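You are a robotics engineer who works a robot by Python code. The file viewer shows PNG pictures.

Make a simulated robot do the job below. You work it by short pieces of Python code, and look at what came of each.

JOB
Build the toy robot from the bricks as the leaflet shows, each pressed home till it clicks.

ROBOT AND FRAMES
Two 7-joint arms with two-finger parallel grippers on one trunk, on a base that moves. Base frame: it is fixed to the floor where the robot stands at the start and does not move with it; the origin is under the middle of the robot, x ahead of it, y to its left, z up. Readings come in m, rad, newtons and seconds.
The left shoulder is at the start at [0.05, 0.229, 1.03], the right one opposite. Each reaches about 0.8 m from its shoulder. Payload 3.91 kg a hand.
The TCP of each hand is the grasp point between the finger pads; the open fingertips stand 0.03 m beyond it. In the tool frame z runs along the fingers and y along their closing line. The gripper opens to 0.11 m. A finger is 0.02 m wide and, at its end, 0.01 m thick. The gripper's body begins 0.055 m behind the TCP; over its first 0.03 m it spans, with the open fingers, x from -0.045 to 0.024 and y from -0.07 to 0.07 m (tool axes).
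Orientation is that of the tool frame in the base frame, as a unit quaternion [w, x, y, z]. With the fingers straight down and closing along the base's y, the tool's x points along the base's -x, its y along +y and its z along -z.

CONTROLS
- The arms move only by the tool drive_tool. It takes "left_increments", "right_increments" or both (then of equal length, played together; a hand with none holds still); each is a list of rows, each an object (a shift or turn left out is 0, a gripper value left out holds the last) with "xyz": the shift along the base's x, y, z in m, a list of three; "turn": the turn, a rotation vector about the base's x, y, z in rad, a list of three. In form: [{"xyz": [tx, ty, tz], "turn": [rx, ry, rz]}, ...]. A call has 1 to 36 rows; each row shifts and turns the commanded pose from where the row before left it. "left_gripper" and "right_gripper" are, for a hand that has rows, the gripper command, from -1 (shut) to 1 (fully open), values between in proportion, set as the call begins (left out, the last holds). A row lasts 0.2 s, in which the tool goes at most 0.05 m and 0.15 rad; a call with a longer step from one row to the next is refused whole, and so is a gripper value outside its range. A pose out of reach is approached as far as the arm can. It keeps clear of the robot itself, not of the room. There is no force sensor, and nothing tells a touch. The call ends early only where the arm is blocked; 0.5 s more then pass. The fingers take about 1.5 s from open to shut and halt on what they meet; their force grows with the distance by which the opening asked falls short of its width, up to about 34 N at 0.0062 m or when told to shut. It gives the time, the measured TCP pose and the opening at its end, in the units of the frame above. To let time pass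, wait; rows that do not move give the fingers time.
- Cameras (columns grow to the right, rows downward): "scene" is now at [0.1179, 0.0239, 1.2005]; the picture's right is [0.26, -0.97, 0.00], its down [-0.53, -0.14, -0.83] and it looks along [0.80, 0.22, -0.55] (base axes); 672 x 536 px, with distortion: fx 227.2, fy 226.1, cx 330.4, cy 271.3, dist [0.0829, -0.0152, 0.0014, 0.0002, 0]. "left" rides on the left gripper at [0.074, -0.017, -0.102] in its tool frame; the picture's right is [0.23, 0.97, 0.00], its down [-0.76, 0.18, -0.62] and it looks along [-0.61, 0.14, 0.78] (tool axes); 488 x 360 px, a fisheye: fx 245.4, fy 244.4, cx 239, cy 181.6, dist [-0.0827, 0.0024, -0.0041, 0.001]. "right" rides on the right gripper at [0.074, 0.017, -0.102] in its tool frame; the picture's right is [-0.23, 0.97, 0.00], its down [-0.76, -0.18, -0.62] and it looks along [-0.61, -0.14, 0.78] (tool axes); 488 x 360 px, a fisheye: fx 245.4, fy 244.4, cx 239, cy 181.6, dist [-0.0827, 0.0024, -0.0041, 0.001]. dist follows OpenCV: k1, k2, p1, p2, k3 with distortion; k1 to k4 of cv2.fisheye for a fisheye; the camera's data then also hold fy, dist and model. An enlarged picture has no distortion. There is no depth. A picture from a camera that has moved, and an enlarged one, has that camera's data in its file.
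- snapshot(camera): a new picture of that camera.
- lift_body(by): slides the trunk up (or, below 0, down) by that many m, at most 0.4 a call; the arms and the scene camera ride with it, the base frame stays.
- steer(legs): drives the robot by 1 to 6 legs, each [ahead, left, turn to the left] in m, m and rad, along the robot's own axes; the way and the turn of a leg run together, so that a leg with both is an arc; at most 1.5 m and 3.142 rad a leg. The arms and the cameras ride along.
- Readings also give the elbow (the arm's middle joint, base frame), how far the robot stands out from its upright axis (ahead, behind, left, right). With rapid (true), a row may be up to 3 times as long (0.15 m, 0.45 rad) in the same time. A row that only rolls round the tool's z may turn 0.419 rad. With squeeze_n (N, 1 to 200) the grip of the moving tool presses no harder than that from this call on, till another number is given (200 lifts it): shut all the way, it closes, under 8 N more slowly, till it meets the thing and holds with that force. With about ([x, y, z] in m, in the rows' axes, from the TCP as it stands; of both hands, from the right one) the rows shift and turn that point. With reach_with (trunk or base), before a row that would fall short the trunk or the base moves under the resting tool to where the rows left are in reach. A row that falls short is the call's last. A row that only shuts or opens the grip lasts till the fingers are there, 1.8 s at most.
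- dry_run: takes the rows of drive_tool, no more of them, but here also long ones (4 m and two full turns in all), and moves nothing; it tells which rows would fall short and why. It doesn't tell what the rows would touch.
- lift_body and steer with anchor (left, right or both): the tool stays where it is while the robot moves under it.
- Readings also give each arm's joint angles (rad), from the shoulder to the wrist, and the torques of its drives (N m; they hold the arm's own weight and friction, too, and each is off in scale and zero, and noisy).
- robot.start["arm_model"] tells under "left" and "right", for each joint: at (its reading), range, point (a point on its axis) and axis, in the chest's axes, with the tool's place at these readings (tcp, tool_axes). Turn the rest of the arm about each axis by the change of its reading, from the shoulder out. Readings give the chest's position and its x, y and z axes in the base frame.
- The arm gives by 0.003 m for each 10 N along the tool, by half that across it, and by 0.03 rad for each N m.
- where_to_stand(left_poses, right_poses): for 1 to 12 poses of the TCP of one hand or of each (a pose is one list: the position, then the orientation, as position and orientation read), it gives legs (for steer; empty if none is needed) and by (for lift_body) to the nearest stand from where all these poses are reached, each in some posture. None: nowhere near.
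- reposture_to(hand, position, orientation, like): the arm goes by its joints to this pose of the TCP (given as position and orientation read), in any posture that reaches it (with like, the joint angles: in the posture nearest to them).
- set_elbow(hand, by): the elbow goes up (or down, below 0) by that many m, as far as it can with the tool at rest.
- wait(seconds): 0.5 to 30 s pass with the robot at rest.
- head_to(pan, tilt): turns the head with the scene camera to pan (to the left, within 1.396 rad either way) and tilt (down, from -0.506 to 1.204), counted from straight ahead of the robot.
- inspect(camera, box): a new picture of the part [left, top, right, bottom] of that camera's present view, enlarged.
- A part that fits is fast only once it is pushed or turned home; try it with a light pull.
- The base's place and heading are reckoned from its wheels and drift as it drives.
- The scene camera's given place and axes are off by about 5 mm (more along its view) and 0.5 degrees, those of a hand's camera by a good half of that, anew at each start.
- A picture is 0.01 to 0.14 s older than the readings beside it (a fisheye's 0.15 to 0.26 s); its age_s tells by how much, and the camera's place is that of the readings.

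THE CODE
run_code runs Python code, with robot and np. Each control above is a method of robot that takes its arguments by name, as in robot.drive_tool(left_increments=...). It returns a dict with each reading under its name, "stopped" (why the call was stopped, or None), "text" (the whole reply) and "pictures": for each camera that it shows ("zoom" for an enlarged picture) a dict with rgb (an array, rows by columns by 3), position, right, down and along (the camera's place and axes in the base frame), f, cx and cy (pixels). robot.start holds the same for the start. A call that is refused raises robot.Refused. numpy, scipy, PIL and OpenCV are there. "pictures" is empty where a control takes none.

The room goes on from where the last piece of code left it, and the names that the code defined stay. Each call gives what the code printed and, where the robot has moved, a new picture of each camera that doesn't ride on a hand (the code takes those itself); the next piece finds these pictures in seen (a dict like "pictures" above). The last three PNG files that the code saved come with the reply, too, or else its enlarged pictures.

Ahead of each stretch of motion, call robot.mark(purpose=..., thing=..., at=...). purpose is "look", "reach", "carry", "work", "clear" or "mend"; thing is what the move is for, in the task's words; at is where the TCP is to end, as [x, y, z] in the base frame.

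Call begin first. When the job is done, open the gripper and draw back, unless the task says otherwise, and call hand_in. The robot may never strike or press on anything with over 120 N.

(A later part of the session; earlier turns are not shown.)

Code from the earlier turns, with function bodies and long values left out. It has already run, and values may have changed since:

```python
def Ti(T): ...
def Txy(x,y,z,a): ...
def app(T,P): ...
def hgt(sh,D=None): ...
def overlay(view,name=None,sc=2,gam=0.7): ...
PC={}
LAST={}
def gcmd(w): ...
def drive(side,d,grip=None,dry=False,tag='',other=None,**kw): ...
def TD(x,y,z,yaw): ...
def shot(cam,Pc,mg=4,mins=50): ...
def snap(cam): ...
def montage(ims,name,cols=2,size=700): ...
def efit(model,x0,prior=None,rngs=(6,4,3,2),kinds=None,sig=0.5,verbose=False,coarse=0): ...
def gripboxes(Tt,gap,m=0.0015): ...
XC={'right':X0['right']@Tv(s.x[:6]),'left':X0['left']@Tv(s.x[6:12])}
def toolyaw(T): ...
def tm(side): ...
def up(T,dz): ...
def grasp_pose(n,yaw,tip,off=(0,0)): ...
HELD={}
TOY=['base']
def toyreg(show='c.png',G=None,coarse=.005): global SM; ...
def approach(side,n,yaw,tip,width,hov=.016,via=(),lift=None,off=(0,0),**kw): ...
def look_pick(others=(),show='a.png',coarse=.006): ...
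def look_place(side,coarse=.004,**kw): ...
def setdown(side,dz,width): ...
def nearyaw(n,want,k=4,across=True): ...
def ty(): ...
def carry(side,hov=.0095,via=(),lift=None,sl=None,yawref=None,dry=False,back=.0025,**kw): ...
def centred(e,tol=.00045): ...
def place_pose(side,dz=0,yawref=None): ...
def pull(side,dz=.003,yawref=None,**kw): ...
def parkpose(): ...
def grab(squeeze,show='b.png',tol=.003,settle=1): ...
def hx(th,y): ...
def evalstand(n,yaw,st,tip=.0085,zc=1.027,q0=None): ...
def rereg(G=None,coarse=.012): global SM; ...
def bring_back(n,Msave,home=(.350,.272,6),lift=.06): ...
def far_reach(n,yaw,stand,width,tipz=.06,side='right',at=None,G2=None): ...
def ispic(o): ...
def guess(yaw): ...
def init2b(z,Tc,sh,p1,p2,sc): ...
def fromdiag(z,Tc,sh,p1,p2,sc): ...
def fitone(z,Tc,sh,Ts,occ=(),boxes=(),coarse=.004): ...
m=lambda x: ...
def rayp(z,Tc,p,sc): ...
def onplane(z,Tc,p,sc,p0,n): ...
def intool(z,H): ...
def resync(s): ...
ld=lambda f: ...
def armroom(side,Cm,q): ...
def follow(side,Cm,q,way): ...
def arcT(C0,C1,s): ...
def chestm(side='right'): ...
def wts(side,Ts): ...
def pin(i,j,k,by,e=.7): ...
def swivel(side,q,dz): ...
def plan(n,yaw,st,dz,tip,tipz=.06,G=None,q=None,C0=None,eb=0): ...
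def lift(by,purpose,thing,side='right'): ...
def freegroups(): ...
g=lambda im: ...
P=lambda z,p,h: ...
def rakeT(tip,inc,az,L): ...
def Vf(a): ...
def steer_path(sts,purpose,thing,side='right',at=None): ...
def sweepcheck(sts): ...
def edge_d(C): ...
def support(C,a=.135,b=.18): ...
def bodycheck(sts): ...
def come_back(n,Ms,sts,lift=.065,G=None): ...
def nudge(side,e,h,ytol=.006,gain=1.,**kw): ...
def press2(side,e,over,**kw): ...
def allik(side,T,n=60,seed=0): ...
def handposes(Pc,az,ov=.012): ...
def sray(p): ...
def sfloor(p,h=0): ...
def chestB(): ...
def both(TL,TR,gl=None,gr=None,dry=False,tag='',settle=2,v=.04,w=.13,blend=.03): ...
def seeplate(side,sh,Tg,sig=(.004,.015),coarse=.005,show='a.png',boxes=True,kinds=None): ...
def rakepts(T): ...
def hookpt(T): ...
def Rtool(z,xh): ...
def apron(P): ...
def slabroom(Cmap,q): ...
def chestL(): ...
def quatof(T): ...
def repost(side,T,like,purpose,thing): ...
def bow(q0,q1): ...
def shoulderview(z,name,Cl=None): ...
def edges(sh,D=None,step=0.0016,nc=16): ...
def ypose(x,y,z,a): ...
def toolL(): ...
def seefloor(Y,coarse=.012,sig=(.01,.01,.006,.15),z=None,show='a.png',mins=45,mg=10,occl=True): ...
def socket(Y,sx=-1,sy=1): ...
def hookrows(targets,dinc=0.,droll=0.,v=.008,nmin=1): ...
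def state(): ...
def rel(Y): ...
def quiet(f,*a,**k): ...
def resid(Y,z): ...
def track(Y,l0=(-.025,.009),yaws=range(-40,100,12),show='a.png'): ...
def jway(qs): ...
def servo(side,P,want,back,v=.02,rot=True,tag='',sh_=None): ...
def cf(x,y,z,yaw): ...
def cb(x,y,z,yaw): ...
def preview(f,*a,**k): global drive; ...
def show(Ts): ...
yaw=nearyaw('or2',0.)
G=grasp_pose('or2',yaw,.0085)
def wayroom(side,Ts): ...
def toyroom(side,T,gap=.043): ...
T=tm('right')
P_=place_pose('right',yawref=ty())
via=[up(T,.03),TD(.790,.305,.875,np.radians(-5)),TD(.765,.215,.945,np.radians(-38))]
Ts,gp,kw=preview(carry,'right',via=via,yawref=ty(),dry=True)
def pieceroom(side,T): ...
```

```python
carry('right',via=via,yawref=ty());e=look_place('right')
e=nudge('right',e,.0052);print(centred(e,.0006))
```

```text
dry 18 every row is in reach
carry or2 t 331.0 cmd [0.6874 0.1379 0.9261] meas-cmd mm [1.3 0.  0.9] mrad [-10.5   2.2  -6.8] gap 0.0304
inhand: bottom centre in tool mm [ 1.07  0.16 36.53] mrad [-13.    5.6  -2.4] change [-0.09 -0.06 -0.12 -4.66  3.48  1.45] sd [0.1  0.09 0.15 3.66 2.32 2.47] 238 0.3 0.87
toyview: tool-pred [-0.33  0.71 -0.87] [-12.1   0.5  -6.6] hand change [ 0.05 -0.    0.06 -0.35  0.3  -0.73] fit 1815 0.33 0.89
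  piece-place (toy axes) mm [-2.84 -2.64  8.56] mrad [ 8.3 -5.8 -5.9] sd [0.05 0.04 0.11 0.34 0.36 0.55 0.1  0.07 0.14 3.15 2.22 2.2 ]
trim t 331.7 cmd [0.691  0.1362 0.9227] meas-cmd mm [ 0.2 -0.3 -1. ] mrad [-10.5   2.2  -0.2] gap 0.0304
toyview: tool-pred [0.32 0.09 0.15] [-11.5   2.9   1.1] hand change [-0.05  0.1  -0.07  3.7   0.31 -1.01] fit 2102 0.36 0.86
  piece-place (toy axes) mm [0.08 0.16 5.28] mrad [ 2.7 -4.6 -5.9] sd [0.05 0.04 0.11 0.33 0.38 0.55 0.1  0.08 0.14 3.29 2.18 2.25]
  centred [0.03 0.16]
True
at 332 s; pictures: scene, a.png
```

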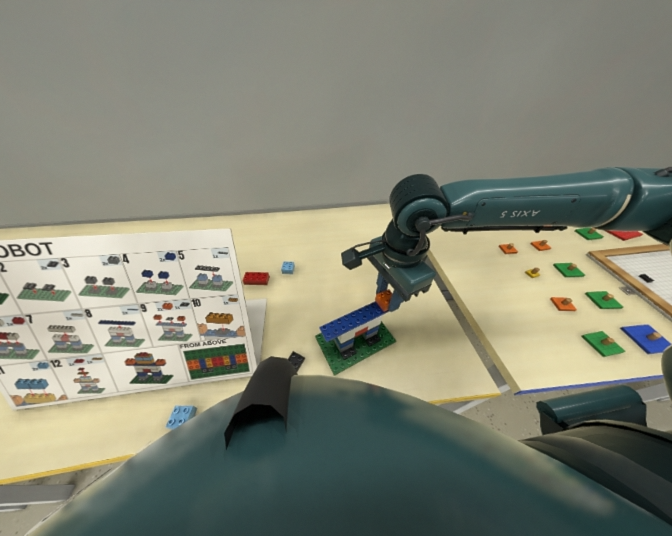

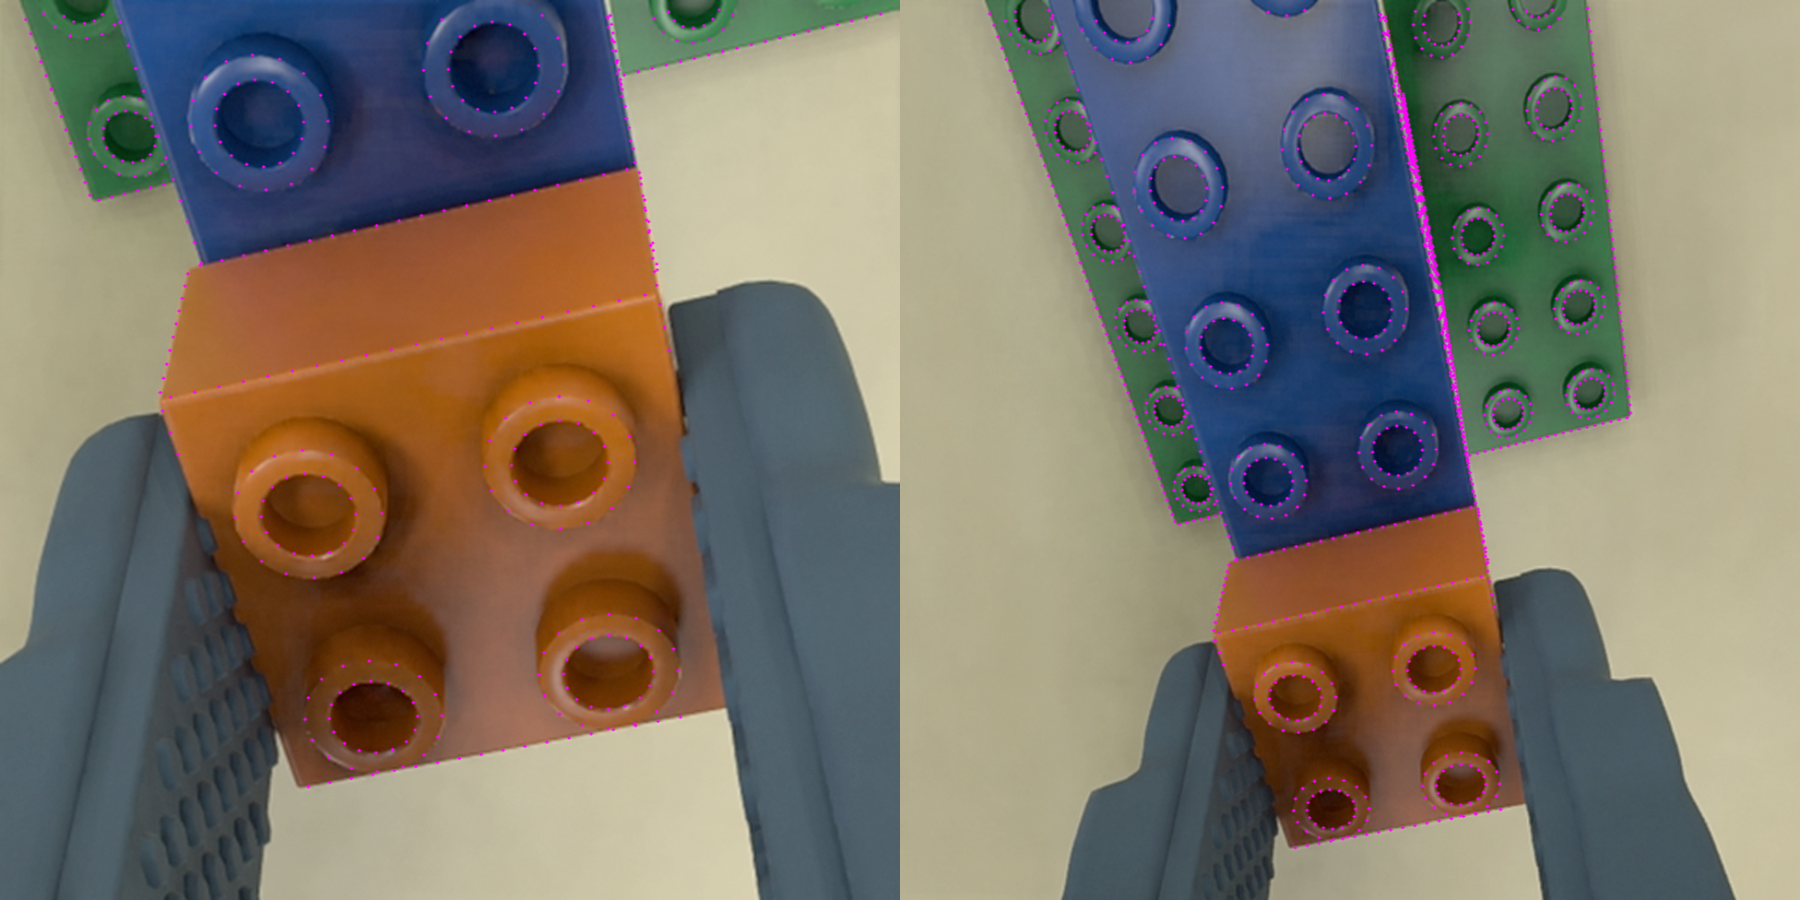

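```python
e=press2('right',e,.0058)
```

```text
press t 333.0 cmd [0.6909 0.1362 0.9117] meas-cmd mm [ 0.9 -1.   5.7] mrad [-11.6   0.6   1.5] gap 0.0304
  force (10.4, array([-1.5, -1.4, 11.8]))
toyview: tool-pred [ 0.18  0.27 -1.41] [-12.7  -1.3  -1.7] hand change [ 0.    0.05 -0.08  1.17 -0.33 -0.61] fit 2068 0.32 0.89
  piece-place (toy axes) mm [0.26 0.09 0.01] mrad [ 4.9 -6.9 -2.3] sd [0.04 0.03 0.1  0.31 0.35 0.53 0.12 0.08 0.15 3.24 2.46 2.22]
at 333 s; pictures: scene, a.png
```

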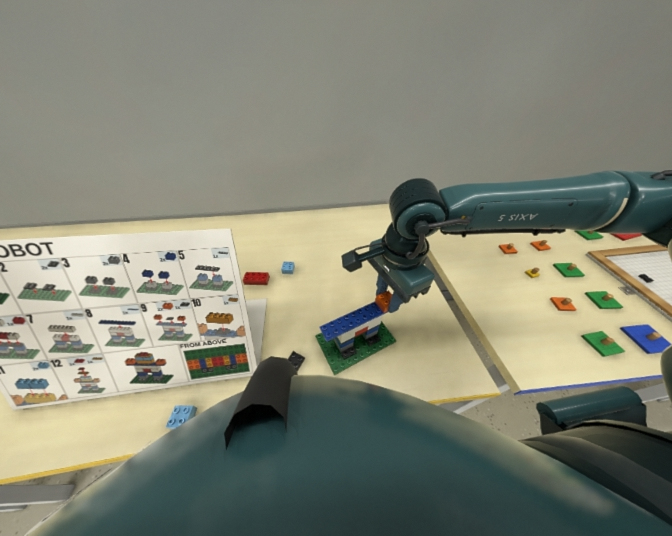

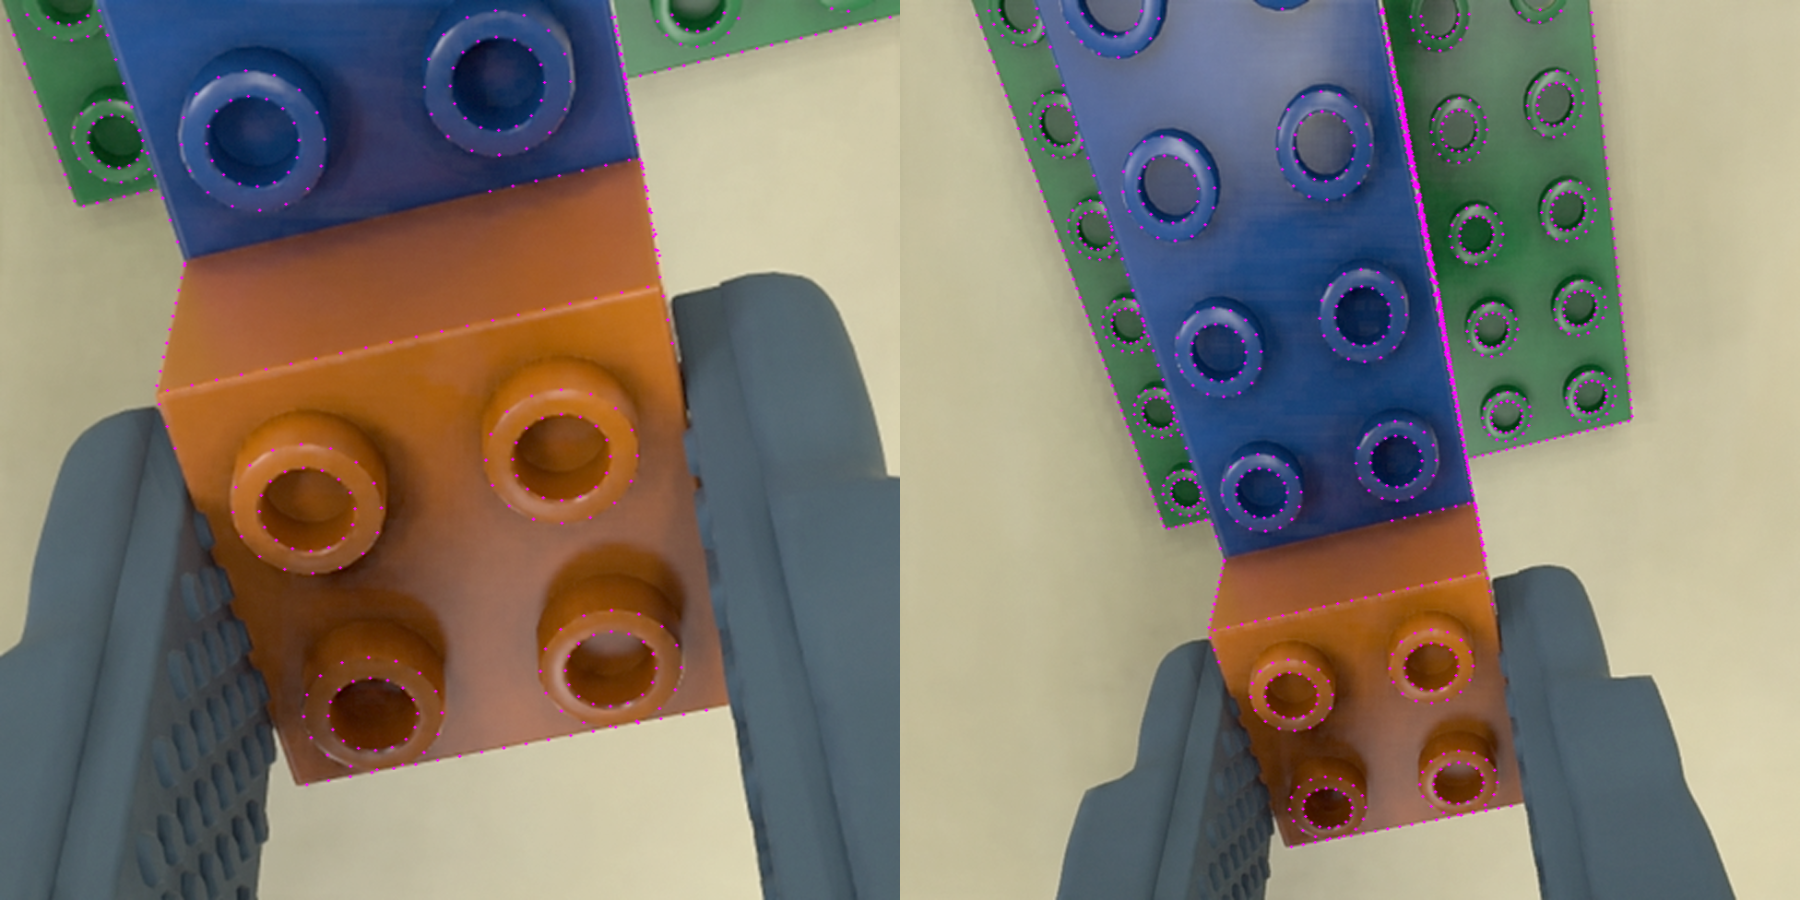

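```python
e=pull('right',dz=.003)
```

```text
pull t 333.9 cmd [0.6909 0.1362 0.9205] meas-cmd mm [1.4 0.6 0.7] mrad [-14.4   0.   -1.2] gap 0.0304
  force (-2.0, array([ 0.2, -0.2, -2.1])) hand rose mm 3.8
toyview: tool-pred [ 0.22  0.13 -1.35] [-8.3  2.3 -1.2] hand change [-0.03  0.01 -0.02  0.54  0.51 -0.19] fit 2109 0.33 0.88
  piece-place (toy axes) mm [0.24 0.05 0.12] mrad [ 2.7 -2.  -1.4] sd [0.04 0.03 0.1  0.31 0.35 0.53 0.1  0.08 0.13 3.26 2.13 2.2 ]
at 334 s; pictures: scene, a.png
```

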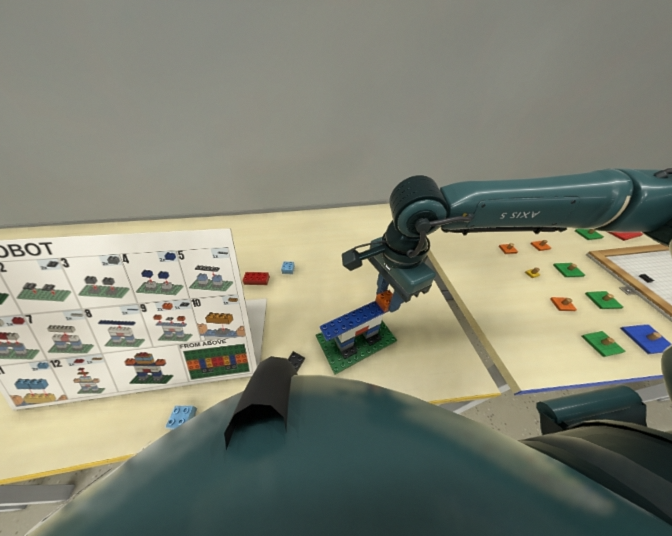

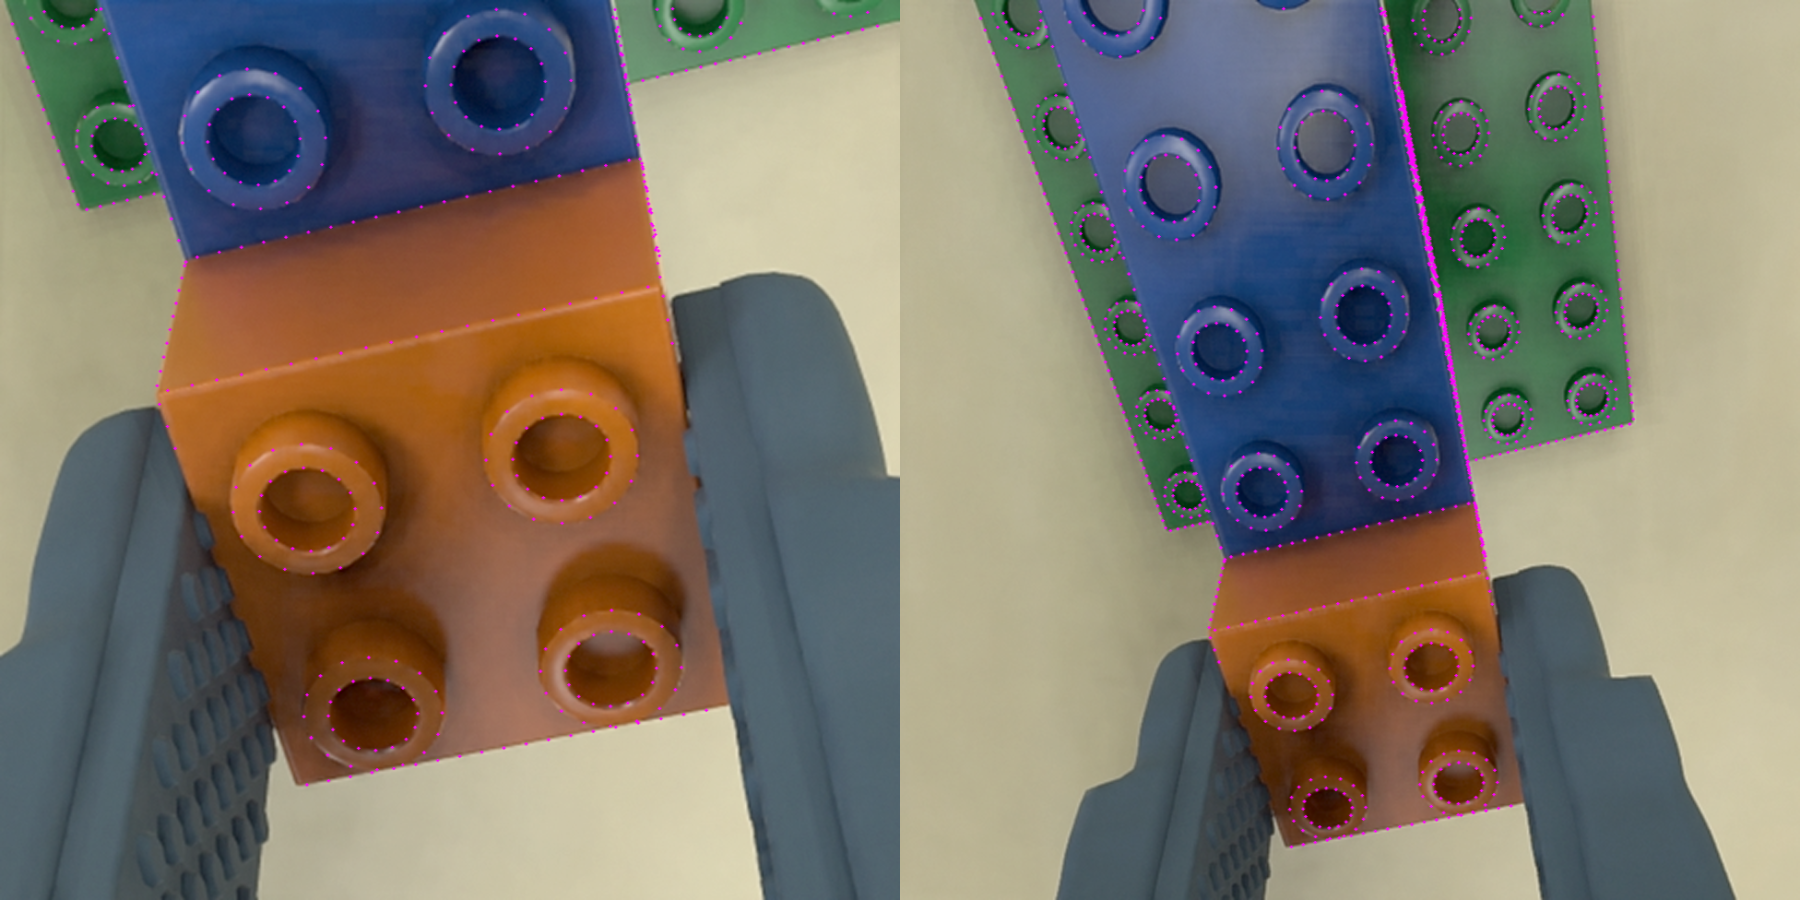

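```python
setdown('right',.003,.043);toyreg()
def toypts():
    P=[]
    for n in TOY:
        sh=PC[n]['sh'];a,b=sh[0]*.008,sh[1]*.008;h=hgt(sh)+.0042
        xs=np.linspace(-a,a,sh[0]*4+1);ys=np.linspace(-b,b,sh[1]*4+1)
        L=[[x,y,z] for x in xs for y in(-b,b) for z in(0,h)]+[[x,y,z] for x in(-a,a) for y in ys for z in(0,h)]+[[x,y,h] for x in xs[::2] for y in ys[::2]]
        P.append(app(PC[n]['T'],np.array(L)))
    return np.vstack(P)
def boxroom(side,T,gap,P=None,parts=False):
    P=toypts() if P is None else P;L=app(Ti(T),P);cy=.017 if side=='right' else -.017;g_=gap/2
    B=dict(body=([-.045,-.07,-.085],[.024,.07,-.055]),back=([-.05,-.075,-.2],[.045,.075,-.085]),cam=([.05,cy-.028,-.15],[.115,cy+.028,-.088]),
           f1=([-.0105,g_,0],[.0105,g_+.012,.03]),f2=([-.0105,-g_-.012,0],[.0105,-g_,.03]),r1=([-.014,g_,-.055],[.014,g_+.022,0]),r2=([-.014,-g_-.022,-.055],[.014,-g_,0]))
    d={k:float(np.linalg.norm(np.maximum(np.maximum(np.array(lo)-L,L-np.array(hi)),0),axis=1).min()) for k,(lo,hi) in B.items()}
    return {k:round(v_,4) for k,v_ in d.items()} if parts else round(min(d.values()),3)
Cm=chestm();q=np.array(LAST['right_joint angles'])
for y_ in (-123,-33,57,147):
    G=grasp_pose('k22',nearyaw('k22',np.radians(y_)),.0072);qs,err=follow('right',Cm,q,[up(tm('right'),.04),up(G,.12),G])
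    print(y_,boxroom('right',G,.0293,parts=True),round(float(err),4),{k:round(float(v_),3) for k,v_ in armroom('right',Cm,qs[-1])[0].items()},np.round(qs[-1],2))
```

```text
set down t 334.4 cmd [0.6909 0.1362 0.9175] meas-cmd mm [ 1.7 -0.7  0.8] mrad [-14.4   0.   -1.2] gap 0.0304
open t 335.0 cmd [0.6909 0.1362 0.9175] meas-cmd mm [ 1.8 -0.2  0.9] mrad [-12.8  -1.1  -1.2] gap 0.0436
scenereg [ 0.13 -2.46 -0.39] [ 2.8 -0.2  2.7] 823 0.23 0.98
toy moved [ 1.63  0.67 -4.56] 3488 0.72
-123 {'body': 0.0, 'back': 0.0162, 'cam': 0.0875, 'f1': 0.0347, 'f2': 0.0686, 'r1': 0.0262, 'r2': 0.0666} 0.0 {'upper': 0.307, 'fore': 0.077, 'wrist': 0.053, 'hand': 0.002} [ 1.39  0.19 -1.83  1.95 -1.85  1.37  0.93]
-33 {'body': 0.0, 'back': 0.0162, 'cam': 0.0993, 'f1': 0.0624, 'f2': 0.0387, 'r1': 0.0626, 'r2': 0.0303} 0.0 {'upper': 0.307, 'fore': 0.077, 'wrist': 0.053, 'hand': 0.016} [ 1.38  0.19 -1.82  1.95 -1.85  1.38 -0.64]
57 {'body': 0.0111, 'back': 0.0162, 'cam': 0.0296, 'f1': 0.0686, 'f2': 0.0347, 'r1': 0.0666, 'r2': 0.0262} 0.0 {'upper': 0.308, 'fore': 0.077, 'wrist': 0.053, 'hand': 0.042} [ 1.38  0.19 -1.82  1.95 -1.86  1.38 -2.21]
147 {'body': 0.0095, 'back': 0.0162, 'cam': 0.0192, 'f1': 0.0387, 'f2': 0.0624, 'r1': 0.0303, 'r2': 0.0626} 0.0 {'upper': 0.306, 'fore': 0.077, 'wrist': 0.053, 'hand': 0.018} [ 1.41  0.18 -1.84  1.95 -1.84  1.36  2.51]
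at 335 s; pictures: scene, c.png
```

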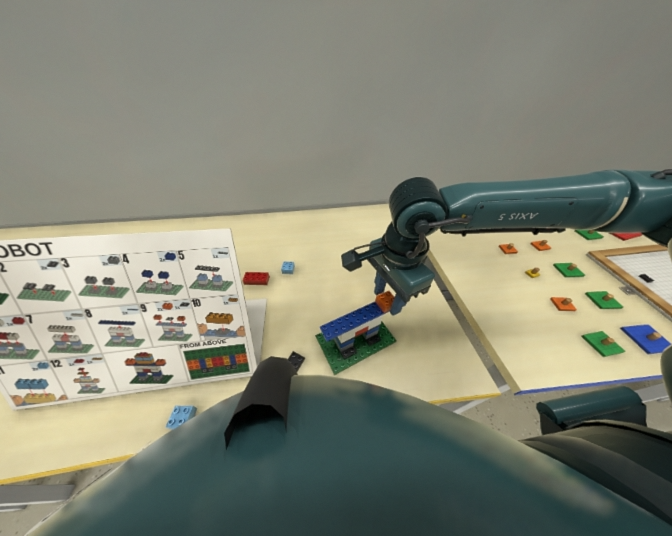

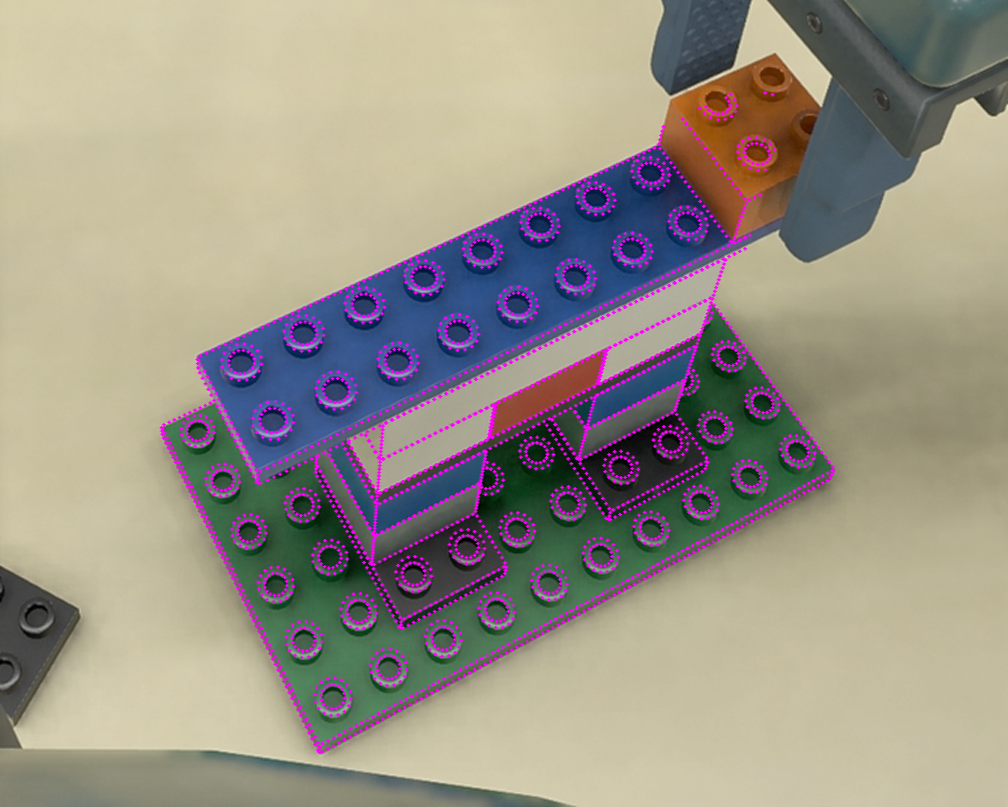

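```python
def withgrip(w,f,*a,**k):
    global drive
    d0=drive;done=[]
    def d1(side,d,grip=None,dry=False,tag='',other=None,**kw):
        if not dry and not done and grip is None: grip=gcmd(w);done.append(1)
        return d0(side,d,grip,dry,tag,other,**kw)
    drive=d1
    try: return f(*a,**k)
    finally: drive=d0
yaw=nearyaw('k22',np.radians(57));G=grasp_pose('k22',yaw,.0072)
via=[up(tm('right'),.038),TD(.672,.255,.945,np.radians(5)),TD(.641,.338,.895,yaw)]
Ts,gp,kw=preview(approach,'right','k22',yaw,.0072,.0436,via=via,hov=.02);show(Ts);wayroom('right',Ts)
P=toypts();print([boxroom('right',T,.0436,P) for T in Ts])
```

```text
[0.6996 0.1359 0.9331] -68.1
[0.6984 0.1411 0.9522] -64.9
[0.6957 0.1527 0.951 ] -57.8
[0.693  0.1643 0.9503] -50.6
[0.6903 0.1759 0.9496] -43.5
[0.6876 0.1875 0.9489] -36.4
[0.6849 0.1992 0.9482] -29.3
[0.6822 0.2108 0.9476] -22.1
[0.6796 0.2224 0.9469] -15.0
[0.6768 0.234  0.9461] -7.9
[0.6739 0.2456 0.9444] -0.8
[0.6706 0.2571 0.9412] 6.4
[0.6668 0.2685 0.9364] 13.5
[0.6627 0.2799 0.93  ] 20.6
[0.6584 0.2913 0.9231] 27.7
[0.6542 0.3027 0.9163] 34.9
[0.6499 0.314  0.9094] 42.0
[0.6456 0.3253 0.902 ] 49.1
[0.6401 0.3351 0.8887] 56.2
[0.6365 0.3323 0.8509] 57.0
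[0.6365 0.3323 0.8318] 57.0
[0.6365 0.3323 0.8318] 57.0
[0.6365 0.3323 0.8318] 57.0
  ik err 0.0 {'upper': 0.309, 'fore': 0.084, 'wrist': 0.059, 'hand': 0.045} end q [ 1.41  0.19 -1.79  1.97 -1.81  1.41 -2.21] toy room 0.005
[0.006, 0.022, 0.02, 0.02, 0.019, 0.021, 0.026, 0.034, 0.035, 0.035, 0.033, 0.03, 0.025, 0.018, 0.012, 0.005, 0.008, 0.021, 0.027, 0.023, 0.012, 0.012, 0.012]
at 335 s; pictures: none, as the robot has not moved
```

```python
via=[up(tm('right'),.038),TD(.668,.275,.948,np.radians(14)),TD(.641,.340,.925,np.radians(52)),TD(.640,.337,.875,yaw)]
Ts,gp,kw=preview(approach,'right','k22',yaw,.0072,.0436,via=via,hov=.02);wayroom('right',Ts)
rm=[boxroom('right',T,.0436,P) for T in Ts];print(rm)
if min(rm[1:])>=.011:
    approach('right','k22',yaw,.0072,.0436,via=via,hov=.02);look_pick()
    z=snap('right')
    from PIL import Image
    montage([g(z['rgb'])],'b.png',cols=1,size=900)
```

```text
ik err 0.0 {'upper': 0.309, 'fore': 0.084, 'wrist': 0.059, 'hand': 0.045} end q [ 1.41  0.19 -1.79  1.97 -1.81  1.41 -2.21] toy room 0.02
[0.006, 0.022, 0.021, 0.02, 0.021, 0.024, 0.03, 0.038, 0.038, 0.038, 0.037, 0.036, 0.035, 0.032, 0.028, 0.024, 0.025, 0.031, 0.029, 0.023, 0.012, 0.012, 0.012]
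dry 23 every row is in reach
hover k22 t 339.7 cmd [0.6259 0.332  0.8354] meas-cmd mm [ 0.9 -0.5  0. ] mrad [  5.8 -10.5  -1.2] gap 0.0436
locate: map-pred mm [ 0.96 -0.87  0.81] mrad [-0.8 -1.5 -4.8] sd [0.14 0.13 0.19 2.54 2.48 1.87] 272 0.37 0.86 tips above table 27.1
at 340 s; pictures: scene, a.png, b.png
```

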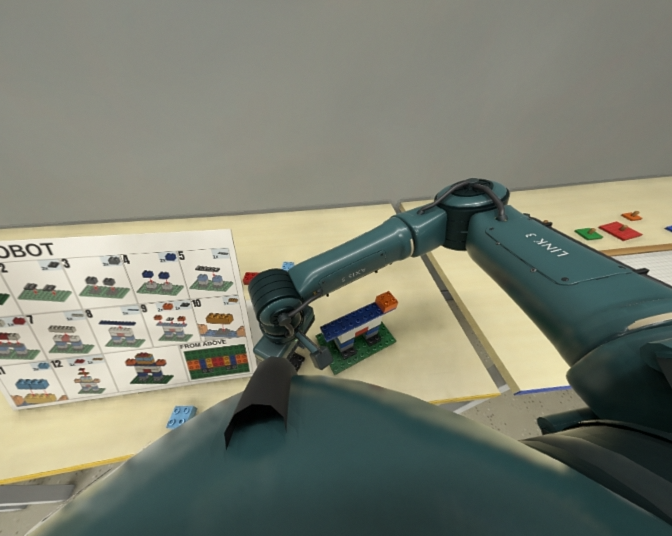

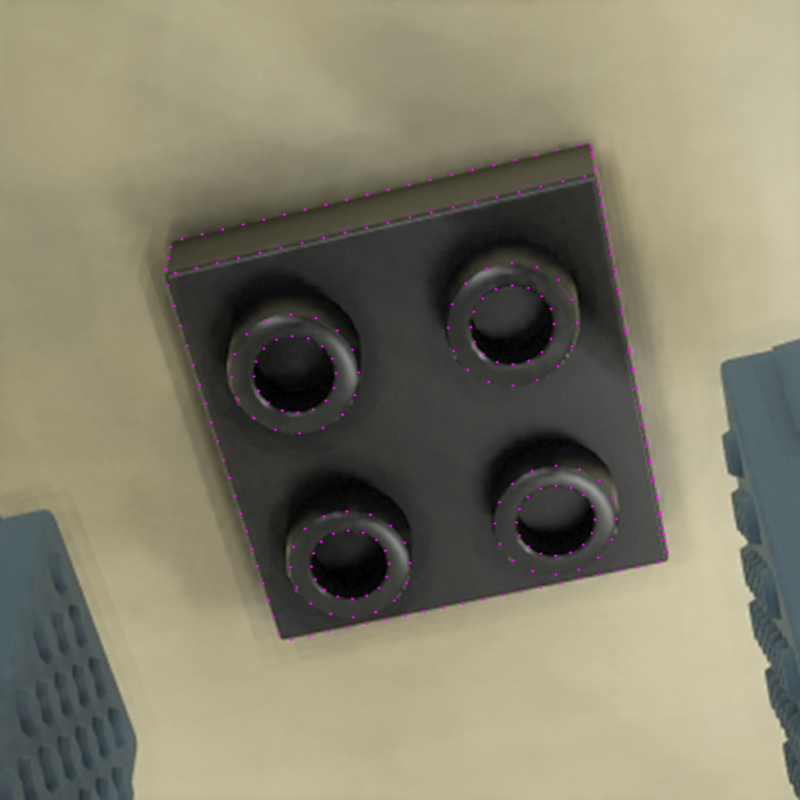

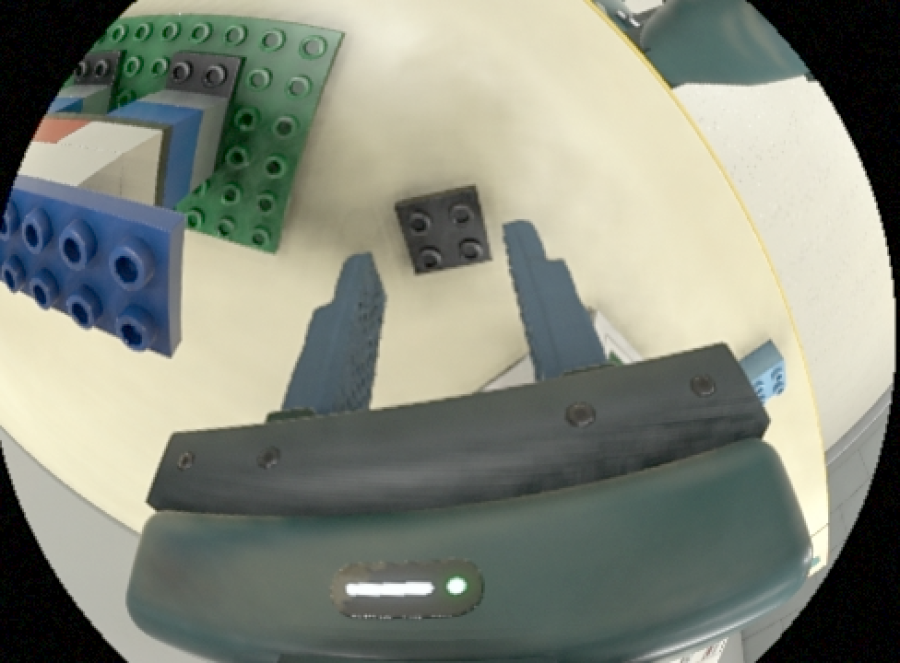

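```python
T=tm('right');Tc=T@XC['right']
Pc=app(Ti(Tc),app(PC['b210']['T'],np.array([[x,y,z_] for x in(-.08,-.045) for y in(-.016,.016) for z_ in(0,.0105)])))
z=shot('right',Pc,mg=8,mins=60)
m=lambda x:[(z,Tc,[(PC['b210']['sh'],Txy(x[0],x[1],0,0)@PC['b210']['T'],1)],gripboxes(T,.0436,.002))]
x,info=efit(m,np.zeros(2),prior=lambda x:x/.003,coarse=.004,rngs=(8,5,3,2));overlay(m(x)[0],'a.png');print(x,info['n'],info['med'],info['inl'])
print(boxroom('right',grasp_pose('k22',yaw,.0072),.0293,toypts()+[x[0],x[1],0],parts=True))
```

```text
[ 0.0012 -0.    ] 395 0.72 0.61
{'body': 0.0104, 'back': 0.0162, 'cam': 0.0304, 'f1': 0.0691, 'f2': 0.0352, 'r1': 0.0672, 'r2': 0.0263}
at 340 s; pictures: a.png
```

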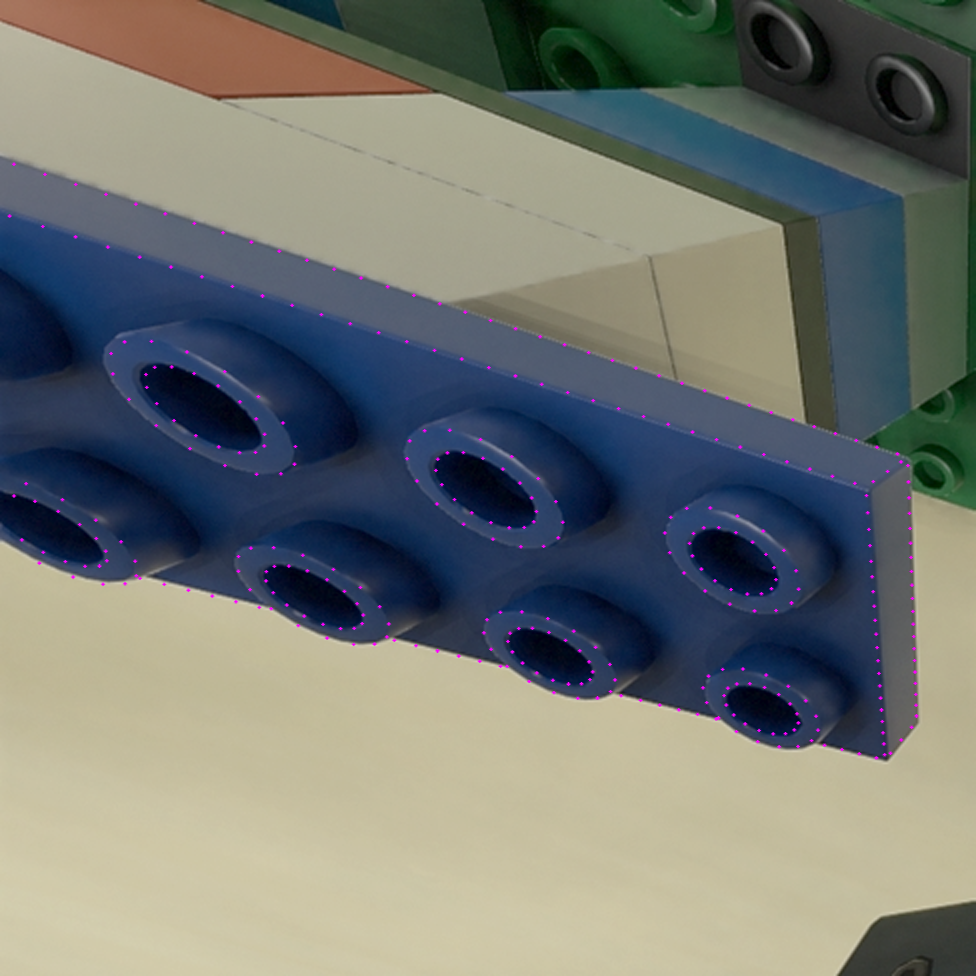

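```python
withgrip(.0297,grab,22,tol=.0012,settle=2)
print(HELD['right']['n'],LAST['right_finger_gap'])
```

```text
down t 340.8 cmd [0.6249 0.3328 0.8155] meas-cmd mm [ 1.8 -2.4  2.4] mrad [  5.  -13.2   4.3] gap 0.0292
locate: map-pred mm [-0.12 -0.5   1.91] mrad [ 1.7 -1.   2. ] sd [0.13 0.09 0.23 2.79 2.51 2.43] 209 0.46 0.84 tips above table 9.1
  off in tool axes [ 0.5 -0.2 -1.9]
Traceback (most recent call last):
  File "code192", line 2, in <module>
    withgrip(.0297,grab,22,tol=.0012,settle=2)
    ~~~~~~~~^^^^^^^^^^^^^^^^^^^^^^^^^^^^^^^^^^
  File "code189", line 9, in withgrip
    try: return f(*a,**k)
                ~^^^^^^^^
RuntimeError: grasp pose off
at 341 s; pictures: scene, 1058_zoom.png
```

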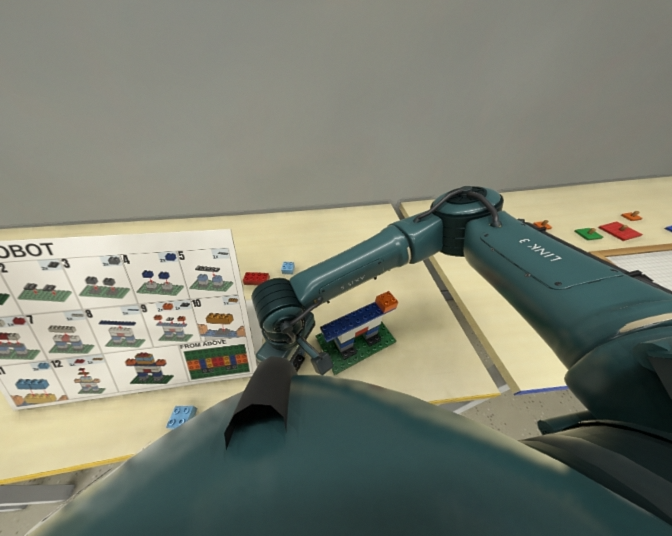

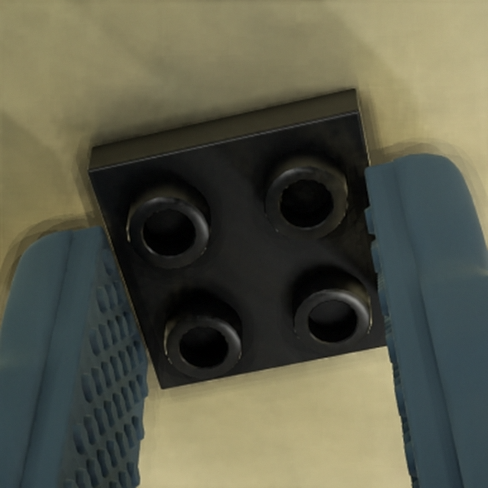

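```python
T=tm('right');Tc=T@XC['right']
Pc=app(Ti(Tc),app(PC['b210']['T'],np.array([[x,y,z_] for x in(-.08,-.06) for y in(-.016,.016) for z_ in(0,.0105)])))
z=snap('right');montage([g(z['rgb'])],'b.png',cols=1,size=900)
print(LAST['right_joint torques'],T[:3,3],grasp_pose('k22',yaw,.0072)[:3,3])
toyreg(show='c.png',G=[['lb1']]) if False else None
```

```text
[11.08, -0.27, 6.24, 2.07, 0.05, 0.02, 0.11] [0.6363 0.3318 0.8146] [0.6365 0.3323 0.8127]
at 341 s; pictures: b.png
```

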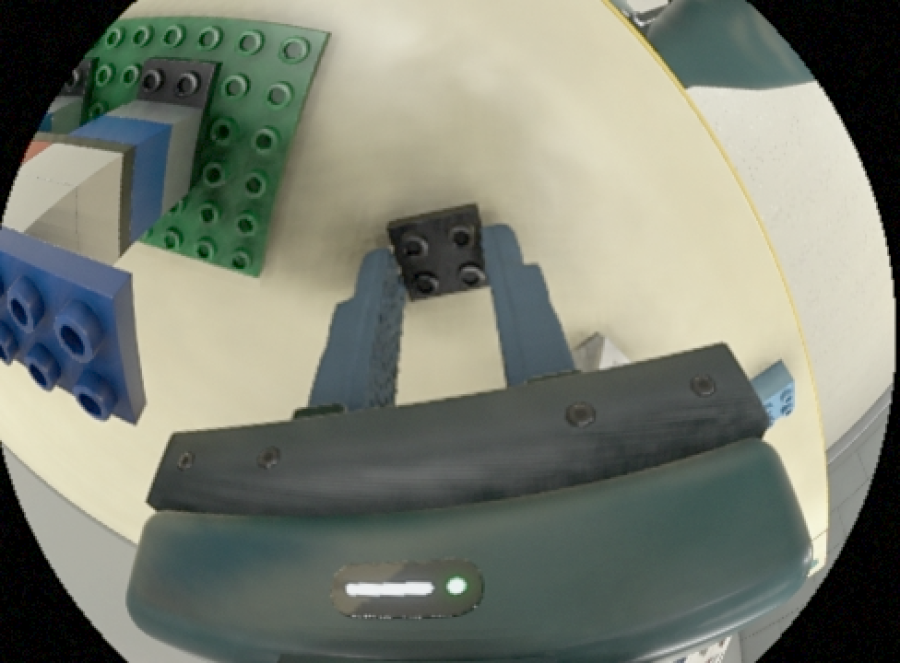

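```python
grab(22,tol=.0012,settle=2)
T=tm('right');yr=ty()+np.pi/2;P_=place_pose('right',yawref=yr);print(P_[:3,3],np.degrees(toolyaw(P_)))
via=[Txy(.001,.003,.05,0)@T,TD(.638,.33,.925,np.radians(50)),TD(.655,.25,.948,np.radians(30))]
Ts,gp,kw=preview(carry,'right',via=via,yawref=yr,dry=True);show(Ts);wayroom('right',Ts);P=toypts()
print([round(float(pieceroom('right',T)),3) for T in Ts]);print([boxroom('right',T,.025,P) for T in Ts])
```

```text
down t 341.7 cmd [0.625  0.3333 0.8136] meas-cmd mm [ 1.7 -1.9  3. ] mrad [ 7.5 -9.6  8.7] gap 0.0292
locate: map-pred mm [-0.38 -0.56  0.9 ] mrad [ 1.9 -1.   2.7] sd [0.12 0.09 0.22 2.79 2.5  2.43] 211 0.44 0.84 tips above table 8.1
  off in tool axes [ 0.7  0.  -0.9]
close t 342.5 cmd [0.625  0.3333 0.8136] meas-cmd mm [ 1.7 -1.7  3.2] mrad [ 6.6 -7.8  6. ] gap 0.0248
inhand: bottom centre in tool mm [-0.32 -0.1  37.89] mrad [ 3.7  8.5 -3.5] change [ 0.36  0.08  0.21  3.69 -8.51  6.24] sd [0.13 0.08 0.22 7.17 3.73 3.38] 184 0.35 0.88
[0.6757 0.1945 0.9152] 21.851042924530578
[0.6361 0.3317 0.8305] 57.1
[0.6368 0.3337 0.8644] 57.0
[0.6376 0.332  0.8985] 53.1
[0.6403 0.3191 0.927 ] 47.4
[0.6461 0.2919 0.9359] 40.5
[0.6519 0.2642 0.9439] 33.6
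[0.6571 0.2322 0.9519] 27.1
[0.6624 0.2008 0.9502] 22.0
[0.6659 0.1986 0.9337] 21.9
[0.6695 0.1971 0.9287] 21.9
[0.6714 0.1963 0.926 ] 21.9
[0.6724 0.1958 0.9247] 21.9
[0.6724 0.1958 0.9247] 21.9
[0.6724 0.1958 0.9247] 21.9
  ik err 0.0 {'upper': 0.309, 'fore': 0.082, 'wrist': 0.057, 'hand': 0.044} end q [ 1.55  0.71 -1.6   2.27 -1.61  1.55 -1.84] toy room 0.012
[0.041, 0.056, 0.04, 0.029, 0.017, 0.024, 0.032, 0.031, 0.014, 0.009, 0.006, 0.005, 0.005, 0.005]
[0.011, 0.029, 0.031, 0.027, 0.024, 0.032, 0.04, 0.039, 0.022, 0.017, 0.015, 0.013, 0.013, 0.013]
at 343 s; pictures: scene, b.png
```

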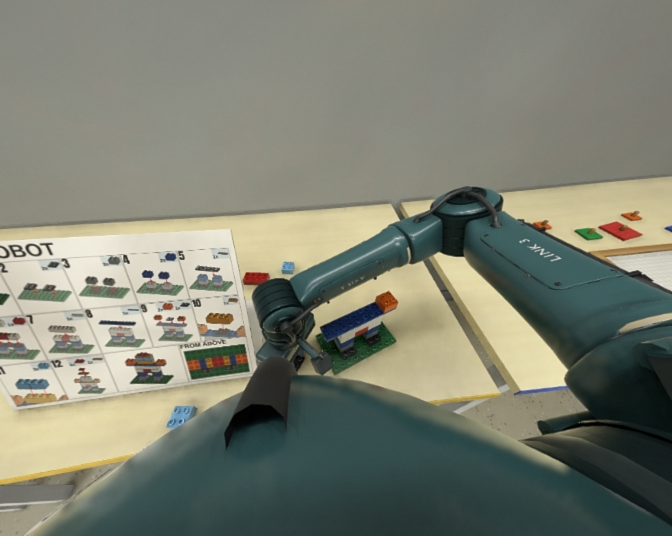

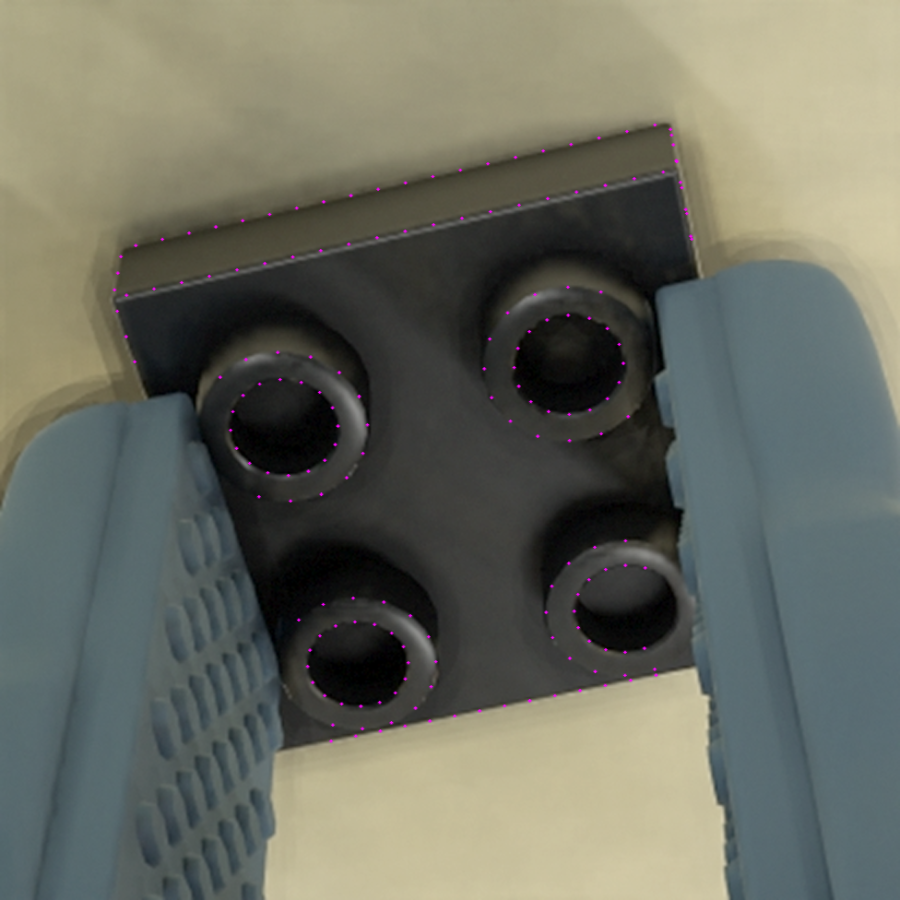

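```python
carry('right',via=via,yawref=yr);e=look_place('right')
e=nudge('right',e,.0052);print(centred(e,.0006))
```

```text
dry 14 every row is in reach
carry k22 t 345.4 cmd [0.6623 0.1977 0.9249] meas-cmd mm [ 1.6 -2.7  1.4] mrad [ -2.  -10.6   0. ] gap 0.0248
inhand: bottom centre in tool mm [-0.06 -0.06 37.43] mrad [ 3.7  7.5 -3.7] change [ 0.26 -0.04  0.46  0.03  1.04  0.2 ] sd [0.17 0.09 0.26 7.33 4.04 3.59] 187 0.47 0.78
toyview: tool-pred [-1.67 -0.84 -2.86] [ -1.5 -16.5  -1.6] hand change [-0.12  0.05 -0.27 -0.42  0.53 -0.04] fit 3113 0.37 0.86
  piece-place (toy axes) mm [-2.05 -3.95  6.84] mrad [  7.8 -10.9  -1.5] sd [0.06 0.06 0.09 0.49 0.41 0.39 0.15 0.07 0.23 5.64 3.59 2.85]
trim t 346.1 cmd [0.6668 0.1973 0.9232] meas-cmd mm [ 0.  -1.2  2.4] mrad [ -2.  -10.6   1.7] gap 0.0248
toyview: tool-pred [0.1  0.87 0.69] [ -1.9 -15.4   0.7] hand change [-0.02 -0.   -0.08 -1.45 -0.93 -0.15] fit 3099 0.37 0.86
  piece-place (toy axes) mm [-0.73  0.4   5.8 ] mrad [ 5.7 -9.3 -1. ] sd [0.05 0.05 0.09 0.45 0.39 0.38 0.14 0.07 0.22 5.69 3.45 2.82]
  NOT centred [-0.78  0.4 ]
False
at 346 s; pictures: scene, a.png
```

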